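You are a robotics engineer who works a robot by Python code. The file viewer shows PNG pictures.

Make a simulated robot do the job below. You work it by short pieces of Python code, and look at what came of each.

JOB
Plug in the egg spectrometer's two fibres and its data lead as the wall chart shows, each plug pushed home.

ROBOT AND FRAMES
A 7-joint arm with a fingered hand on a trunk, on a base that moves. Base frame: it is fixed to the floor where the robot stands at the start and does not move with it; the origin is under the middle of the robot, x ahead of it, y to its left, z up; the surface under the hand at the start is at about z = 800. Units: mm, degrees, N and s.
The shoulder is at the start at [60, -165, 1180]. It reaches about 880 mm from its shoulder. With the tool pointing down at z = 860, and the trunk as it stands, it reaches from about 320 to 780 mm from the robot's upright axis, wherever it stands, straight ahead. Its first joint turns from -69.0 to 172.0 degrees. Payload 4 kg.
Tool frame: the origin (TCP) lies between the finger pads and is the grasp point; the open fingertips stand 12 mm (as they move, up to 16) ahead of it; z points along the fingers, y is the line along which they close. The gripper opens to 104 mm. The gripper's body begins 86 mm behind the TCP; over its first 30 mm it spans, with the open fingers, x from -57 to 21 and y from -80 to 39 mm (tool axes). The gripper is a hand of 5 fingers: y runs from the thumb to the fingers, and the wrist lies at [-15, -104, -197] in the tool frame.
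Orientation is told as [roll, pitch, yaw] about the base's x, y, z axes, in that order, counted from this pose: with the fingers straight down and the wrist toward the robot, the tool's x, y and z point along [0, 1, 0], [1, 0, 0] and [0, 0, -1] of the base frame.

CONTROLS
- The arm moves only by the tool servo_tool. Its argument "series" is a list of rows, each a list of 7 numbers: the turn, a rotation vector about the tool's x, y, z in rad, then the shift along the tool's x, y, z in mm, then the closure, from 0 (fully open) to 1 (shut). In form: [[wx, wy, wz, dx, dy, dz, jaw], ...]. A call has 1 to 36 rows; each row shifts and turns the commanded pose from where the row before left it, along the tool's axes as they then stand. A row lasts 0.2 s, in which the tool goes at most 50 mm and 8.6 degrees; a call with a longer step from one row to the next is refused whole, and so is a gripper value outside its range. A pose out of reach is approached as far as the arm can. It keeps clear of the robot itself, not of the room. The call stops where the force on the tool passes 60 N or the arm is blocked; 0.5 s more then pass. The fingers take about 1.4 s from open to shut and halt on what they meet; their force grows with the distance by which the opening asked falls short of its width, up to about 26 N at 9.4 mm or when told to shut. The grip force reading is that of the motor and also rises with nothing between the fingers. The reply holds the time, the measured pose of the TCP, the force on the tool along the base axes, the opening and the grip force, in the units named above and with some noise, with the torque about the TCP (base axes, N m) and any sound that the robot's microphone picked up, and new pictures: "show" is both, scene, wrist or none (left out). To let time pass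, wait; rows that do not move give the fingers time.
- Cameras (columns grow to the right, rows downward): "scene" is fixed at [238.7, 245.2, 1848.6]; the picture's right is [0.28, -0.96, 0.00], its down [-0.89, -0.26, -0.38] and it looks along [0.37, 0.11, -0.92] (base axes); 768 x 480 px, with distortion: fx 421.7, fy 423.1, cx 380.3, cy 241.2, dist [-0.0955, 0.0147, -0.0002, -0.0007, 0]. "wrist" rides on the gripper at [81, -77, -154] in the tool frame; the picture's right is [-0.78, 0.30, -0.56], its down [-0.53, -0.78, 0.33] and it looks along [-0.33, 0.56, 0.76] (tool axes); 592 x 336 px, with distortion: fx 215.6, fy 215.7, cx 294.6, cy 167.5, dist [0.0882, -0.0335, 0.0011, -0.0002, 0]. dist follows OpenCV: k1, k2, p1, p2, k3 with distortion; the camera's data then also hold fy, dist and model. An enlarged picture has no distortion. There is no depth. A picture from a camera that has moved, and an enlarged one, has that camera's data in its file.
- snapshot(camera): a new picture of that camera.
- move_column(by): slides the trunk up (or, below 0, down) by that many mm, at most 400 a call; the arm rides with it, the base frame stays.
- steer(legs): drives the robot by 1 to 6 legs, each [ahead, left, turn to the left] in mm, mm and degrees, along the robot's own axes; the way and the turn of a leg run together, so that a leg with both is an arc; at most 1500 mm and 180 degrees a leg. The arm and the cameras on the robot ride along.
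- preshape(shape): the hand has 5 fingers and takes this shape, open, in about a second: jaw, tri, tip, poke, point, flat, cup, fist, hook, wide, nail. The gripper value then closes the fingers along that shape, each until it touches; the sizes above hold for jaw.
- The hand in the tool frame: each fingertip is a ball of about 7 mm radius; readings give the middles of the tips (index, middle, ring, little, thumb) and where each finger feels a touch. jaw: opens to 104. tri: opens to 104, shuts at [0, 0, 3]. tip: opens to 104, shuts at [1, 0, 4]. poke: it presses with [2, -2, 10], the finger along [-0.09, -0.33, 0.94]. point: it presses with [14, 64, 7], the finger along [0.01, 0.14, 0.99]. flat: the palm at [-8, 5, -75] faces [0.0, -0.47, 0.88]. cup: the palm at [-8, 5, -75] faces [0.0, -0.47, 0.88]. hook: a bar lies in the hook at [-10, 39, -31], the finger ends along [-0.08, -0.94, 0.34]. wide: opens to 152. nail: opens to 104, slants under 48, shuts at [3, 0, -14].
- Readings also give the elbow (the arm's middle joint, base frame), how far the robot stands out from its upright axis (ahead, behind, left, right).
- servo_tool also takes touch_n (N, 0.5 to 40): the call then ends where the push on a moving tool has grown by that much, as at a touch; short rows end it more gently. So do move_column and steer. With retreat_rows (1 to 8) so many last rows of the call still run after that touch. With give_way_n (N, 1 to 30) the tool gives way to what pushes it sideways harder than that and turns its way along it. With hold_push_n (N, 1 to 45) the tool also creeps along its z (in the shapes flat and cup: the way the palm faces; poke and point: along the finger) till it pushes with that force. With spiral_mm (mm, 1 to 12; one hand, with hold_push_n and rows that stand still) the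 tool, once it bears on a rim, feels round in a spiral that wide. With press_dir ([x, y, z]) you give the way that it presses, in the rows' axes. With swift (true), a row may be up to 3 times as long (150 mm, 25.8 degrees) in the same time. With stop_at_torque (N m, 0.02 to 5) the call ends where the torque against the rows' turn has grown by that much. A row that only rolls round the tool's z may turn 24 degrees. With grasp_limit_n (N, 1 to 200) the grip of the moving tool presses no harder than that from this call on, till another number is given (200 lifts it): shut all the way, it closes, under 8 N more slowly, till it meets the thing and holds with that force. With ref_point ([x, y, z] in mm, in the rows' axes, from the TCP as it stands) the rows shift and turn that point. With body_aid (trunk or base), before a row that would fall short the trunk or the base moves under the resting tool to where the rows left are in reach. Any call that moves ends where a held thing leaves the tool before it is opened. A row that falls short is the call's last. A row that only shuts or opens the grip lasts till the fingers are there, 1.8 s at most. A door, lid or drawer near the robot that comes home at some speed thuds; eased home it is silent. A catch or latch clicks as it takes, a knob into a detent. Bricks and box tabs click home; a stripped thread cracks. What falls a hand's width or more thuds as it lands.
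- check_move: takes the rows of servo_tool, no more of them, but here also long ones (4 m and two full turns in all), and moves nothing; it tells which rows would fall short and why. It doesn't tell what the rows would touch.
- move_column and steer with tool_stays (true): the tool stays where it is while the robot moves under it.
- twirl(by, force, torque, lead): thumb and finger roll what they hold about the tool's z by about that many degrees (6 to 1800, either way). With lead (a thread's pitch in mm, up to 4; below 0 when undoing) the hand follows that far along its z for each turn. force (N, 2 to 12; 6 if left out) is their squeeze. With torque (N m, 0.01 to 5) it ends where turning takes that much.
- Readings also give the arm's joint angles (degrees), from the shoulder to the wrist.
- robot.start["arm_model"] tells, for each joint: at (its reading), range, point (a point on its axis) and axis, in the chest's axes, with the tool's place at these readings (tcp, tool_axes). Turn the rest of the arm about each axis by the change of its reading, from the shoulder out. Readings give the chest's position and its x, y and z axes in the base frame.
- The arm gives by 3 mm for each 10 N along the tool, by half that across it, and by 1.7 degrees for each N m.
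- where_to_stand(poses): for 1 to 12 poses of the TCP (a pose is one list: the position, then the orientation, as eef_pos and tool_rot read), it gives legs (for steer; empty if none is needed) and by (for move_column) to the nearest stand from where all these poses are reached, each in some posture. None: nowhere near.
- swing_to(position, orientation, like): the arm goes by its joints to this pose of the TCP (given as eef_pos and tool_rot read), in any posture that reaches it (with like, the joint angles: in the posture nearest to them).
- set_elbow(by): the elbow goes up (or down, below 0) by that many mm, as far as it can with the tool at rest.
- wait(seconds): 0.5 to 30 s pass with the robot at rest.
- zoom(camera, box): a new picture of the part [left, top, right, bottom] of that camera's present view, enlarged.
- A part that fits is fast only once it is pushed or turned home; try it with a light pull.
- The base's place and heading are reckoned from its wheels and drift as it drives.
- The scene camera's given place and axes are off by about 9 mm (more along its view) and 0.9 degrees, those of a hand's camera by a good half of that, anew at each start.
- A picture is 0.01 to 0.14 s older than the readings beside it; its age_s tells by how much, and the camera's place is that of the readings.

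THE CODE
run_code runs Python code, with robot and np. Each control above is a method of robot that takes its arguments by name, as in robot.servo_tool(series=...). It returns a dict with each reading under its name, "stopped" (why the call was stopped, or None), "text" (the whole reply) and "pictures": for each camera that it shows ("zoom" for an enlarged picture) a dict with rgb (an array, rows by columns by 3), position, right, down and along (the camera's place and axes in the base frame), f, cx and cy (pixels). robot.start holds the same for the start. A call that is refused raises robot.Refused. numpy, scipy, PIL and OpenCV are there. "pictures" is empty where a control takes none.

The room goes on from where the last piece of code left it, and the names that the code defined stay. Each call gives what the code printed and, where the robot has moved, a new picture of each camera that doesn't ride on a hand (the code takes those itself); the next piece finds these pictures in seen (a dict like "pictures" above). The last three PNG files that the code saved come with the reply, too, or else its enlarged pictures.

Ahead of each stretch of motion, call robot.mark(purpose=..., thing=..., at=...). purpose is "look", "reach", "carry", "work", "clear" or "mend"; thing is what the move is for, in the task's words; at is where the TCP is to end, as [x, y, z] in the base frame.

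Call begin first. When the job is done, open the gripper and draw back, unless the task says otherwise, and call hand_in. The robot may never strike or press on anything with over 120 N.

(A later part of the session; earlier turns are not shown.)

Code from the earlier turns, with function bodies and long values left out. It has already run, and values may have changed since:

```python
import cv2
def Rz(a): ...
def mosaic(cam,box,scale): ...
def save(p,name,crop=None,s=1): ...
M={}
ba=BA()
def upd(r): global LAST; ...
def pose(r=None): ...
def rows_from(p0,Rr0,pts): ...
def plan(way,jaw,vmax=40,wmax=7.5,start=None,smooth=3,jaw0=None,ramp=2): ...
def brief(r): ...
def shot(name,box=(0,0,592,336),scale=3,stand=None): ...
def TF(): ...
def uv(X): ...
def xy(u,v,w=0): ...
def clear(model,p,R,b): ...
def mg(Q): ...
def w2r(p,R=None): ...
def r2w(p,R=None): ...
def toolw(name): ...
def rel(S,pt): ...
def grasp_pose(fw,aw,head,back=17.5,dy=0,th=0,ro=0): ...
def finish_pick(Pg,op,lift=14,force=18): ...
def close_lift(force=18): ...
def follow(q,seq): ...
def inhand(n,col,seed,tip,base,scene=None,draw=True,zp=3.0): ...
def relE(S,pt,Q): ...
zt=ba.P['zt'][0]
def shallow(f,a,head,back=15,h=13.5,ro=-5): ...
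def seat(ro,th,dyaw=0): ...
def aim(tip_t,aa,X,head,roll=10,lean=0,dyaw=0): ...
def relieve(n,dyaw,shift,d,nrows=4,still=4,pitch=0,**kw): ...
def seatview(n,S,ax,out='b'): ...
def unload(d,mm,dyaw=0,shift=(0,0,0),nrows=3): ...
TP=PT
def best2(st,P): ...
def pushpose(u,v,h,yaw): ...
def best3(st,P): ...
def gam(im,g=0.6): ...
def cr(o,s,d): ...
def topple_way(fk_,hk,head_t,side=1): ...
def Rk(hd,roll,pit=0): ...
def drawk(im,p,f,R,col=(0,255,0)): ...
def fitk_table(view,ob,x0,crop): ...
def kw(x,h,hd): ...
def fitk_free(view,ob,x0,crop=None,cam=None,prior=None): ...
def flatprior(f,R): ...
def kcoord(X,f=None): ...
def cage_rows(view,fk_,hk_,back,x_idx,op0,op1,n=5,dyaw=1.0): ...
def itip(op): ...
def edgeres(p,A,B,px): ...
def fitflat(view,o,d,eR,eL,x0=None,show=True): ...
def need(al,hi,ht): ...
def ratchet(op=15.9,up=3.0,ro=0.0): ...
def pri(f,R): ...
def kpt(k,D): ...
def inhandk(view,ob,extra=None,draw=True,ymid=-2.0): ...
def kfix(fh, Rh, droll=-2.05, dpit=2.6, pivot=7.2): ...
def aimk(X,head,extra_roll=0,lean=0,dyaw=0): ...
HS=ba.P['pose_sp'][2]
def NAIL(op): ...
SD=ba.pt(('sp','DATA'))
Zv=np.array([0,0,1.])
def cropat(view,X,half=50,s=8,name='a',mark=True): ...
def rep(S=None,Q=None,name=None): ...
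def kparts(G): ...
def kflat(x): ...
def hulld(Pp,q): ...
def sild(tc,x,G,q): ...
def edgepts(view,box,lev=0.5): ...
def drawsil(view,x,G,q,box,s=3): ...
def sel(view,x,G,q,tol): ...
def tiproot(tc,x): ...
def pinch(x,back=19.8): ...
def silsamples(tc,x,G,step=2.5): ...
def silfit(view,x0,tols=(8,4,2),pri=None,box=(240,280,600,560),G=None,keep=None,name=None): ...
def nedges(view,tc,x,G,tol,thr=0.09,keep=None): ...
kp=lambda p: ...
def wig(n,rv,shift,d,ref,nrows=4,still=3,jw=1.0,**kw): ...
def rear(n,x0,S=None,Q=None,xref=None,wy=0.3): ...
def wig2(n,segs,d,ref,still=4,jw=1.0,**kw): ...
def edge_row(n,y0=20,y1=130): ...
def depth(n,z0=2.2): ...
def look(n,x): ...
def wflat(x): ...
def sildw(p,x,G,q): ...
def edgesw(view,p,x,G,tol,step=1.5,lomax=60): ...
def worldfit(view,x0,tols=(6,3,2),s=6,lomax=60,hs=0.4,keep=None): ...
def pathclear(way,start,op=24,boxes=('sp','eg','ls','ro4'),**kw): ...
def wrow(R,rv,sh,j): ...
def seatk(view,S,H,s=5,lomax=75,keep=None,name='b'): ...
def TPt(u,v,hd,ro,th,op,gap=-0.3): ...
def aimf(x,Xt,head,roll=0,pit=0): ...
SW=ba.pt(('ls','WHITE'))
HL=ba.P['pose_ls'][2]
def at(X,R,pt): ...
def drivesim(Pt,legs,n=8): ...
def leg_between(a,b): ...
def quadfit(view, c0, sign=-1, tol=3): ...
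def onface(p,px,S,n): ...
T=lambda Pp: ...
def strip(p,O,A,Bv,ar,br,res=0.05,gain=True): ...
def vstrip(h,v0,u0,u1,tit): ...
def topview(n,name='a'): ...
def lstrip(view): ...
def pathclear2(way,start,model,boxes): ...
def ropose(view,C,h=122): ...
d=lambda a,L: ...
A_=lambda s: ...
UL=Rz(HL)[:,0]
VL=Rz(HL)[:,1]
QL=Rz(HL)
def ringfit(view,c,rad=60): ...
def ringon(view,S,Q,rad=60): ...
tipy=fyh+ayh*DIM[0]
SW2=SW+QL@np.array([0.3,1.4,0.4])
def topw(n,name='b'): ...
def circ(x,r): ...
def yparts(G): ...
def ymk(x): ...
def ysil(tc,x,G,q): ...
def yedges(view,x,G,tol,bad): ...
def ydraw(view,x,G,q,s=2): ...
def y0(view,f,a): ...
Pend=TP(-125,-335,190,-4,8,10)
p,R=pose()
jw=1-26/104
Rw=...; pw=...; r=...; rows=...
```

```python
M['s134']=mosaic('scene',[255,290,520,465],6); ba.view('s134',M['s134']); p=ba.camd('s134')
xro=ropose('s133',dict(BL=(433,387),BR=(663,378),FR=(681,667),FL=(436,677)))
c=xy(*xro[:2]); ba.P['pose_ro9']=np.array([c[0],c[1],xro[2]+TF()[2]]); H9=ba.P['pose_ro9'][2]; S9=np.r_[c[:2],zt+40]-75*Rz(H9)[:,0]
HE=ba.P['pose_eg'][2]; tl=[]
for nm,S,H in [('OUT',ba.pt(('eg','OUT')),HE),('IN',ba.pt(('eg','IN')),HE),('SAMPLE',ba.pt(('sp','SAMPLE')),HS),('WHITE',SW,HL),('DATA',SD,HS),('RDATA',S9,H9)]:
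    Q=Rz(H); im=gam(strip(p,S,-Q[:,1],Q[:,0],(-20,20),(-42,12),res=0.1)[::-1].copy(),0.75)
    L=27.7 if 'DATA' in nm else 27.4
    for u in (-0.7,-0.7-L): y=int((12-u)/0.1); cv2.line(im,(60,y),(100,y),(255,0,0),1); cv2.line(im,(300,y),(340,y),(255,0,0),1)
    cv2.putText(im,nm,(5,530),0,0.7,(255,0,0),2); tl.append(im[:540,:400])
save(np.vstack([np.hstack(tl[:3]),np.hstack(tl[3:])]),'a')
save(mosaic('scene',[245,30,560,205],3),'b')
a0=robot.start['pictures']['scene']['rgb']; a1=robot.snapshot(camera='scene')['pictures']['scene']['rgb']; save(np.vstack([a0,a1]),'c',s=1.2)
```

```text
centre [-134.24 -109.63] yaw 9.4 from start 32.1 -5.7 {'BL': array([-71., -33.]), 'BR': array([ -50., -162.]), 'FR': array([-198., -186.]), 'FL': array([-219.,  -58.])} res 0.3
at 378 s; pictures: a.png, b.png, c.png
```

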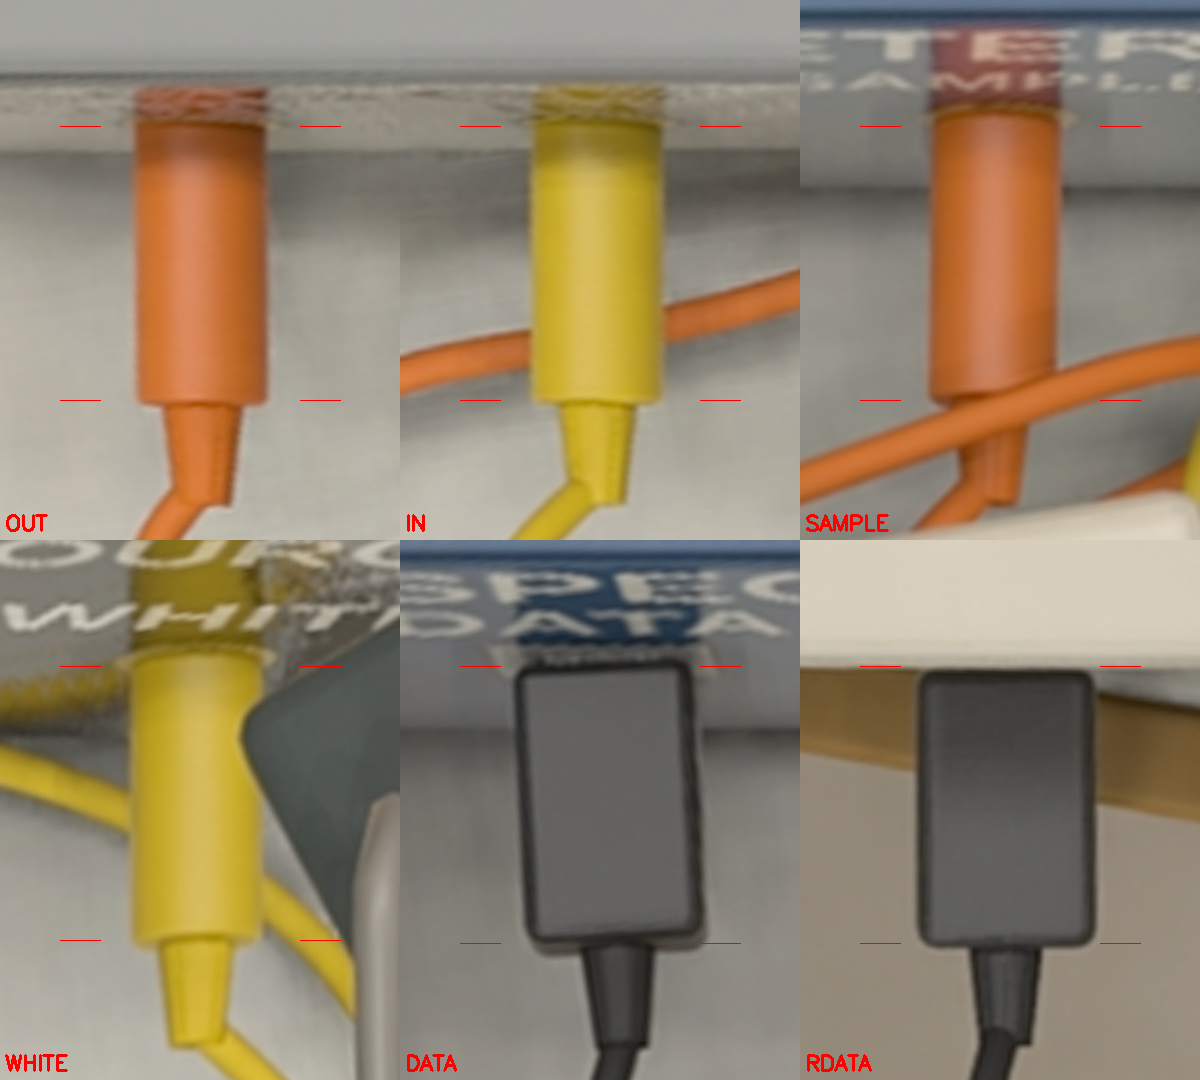

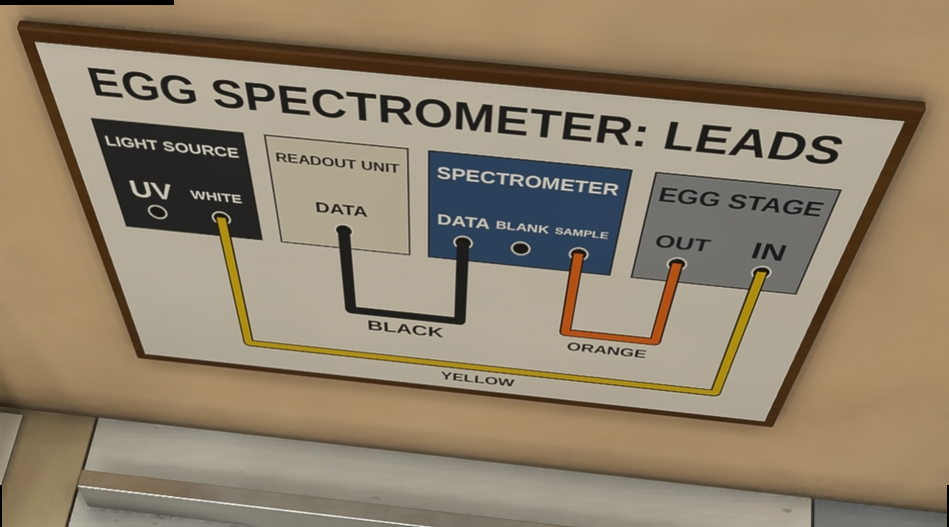

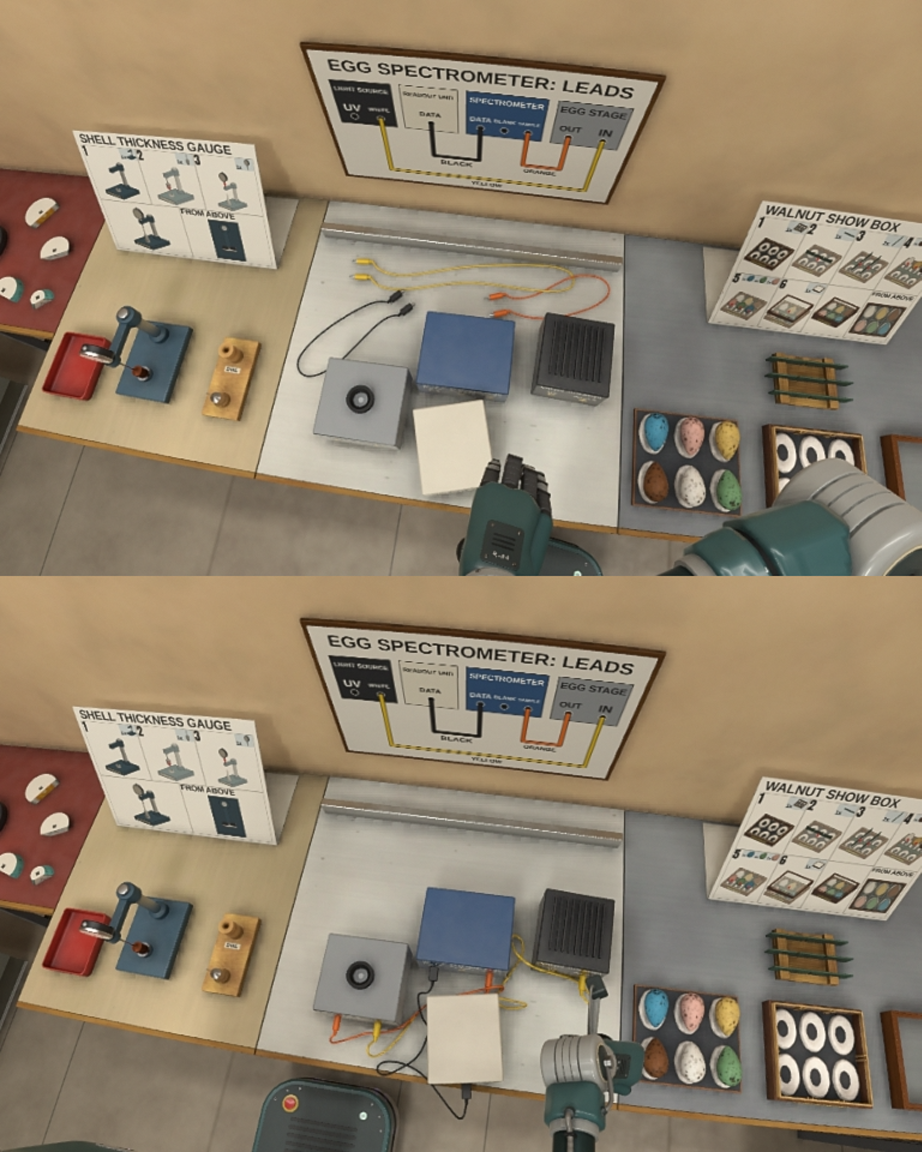

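```python
vs=[o[0] for o in ba.obs if o[1] in (('eg','IN'),('eg','OUT')) and o[0][0]=='w']; print(vs)
v=max(set(vs),key=vs.count); p=ba.camd(v); S=(ba.pt(('eg','IN'))+ba.pt(('eg','OUT')))/2; Q=Rz(HE)
im=gam(strip(p,S,-Q[:,1],Zv,(-80,80),(-38,50),res=0.2)[::-1].copy(),0.8); save(im,'a'); print(v,uv(ba.pt(('eg','OUT'))),uv(ba.pt(('eg','IN'))))
```

```text
['w0', 'w0', 'w1', 'w1', 'w5', 'w5', 'w6', 'w34', 'w34']
w34 [-119.92  139.28   38.66] [-120.18   58.79   38.96]
at 378 s; pictures: a.png
```

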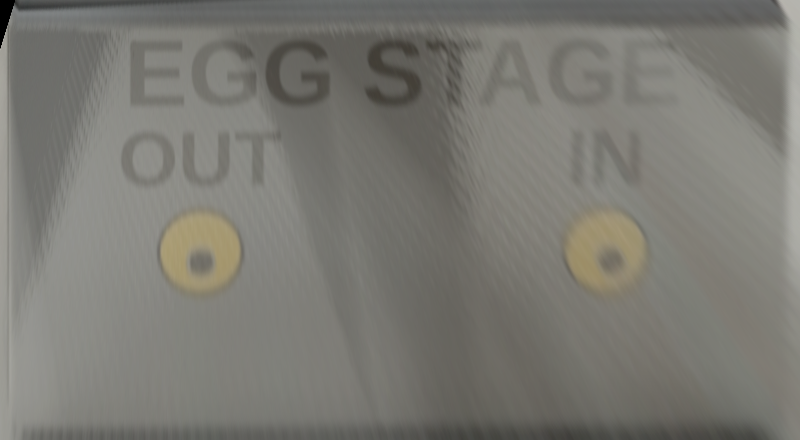

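Request:
hand_in()

```text
Handed in.
```

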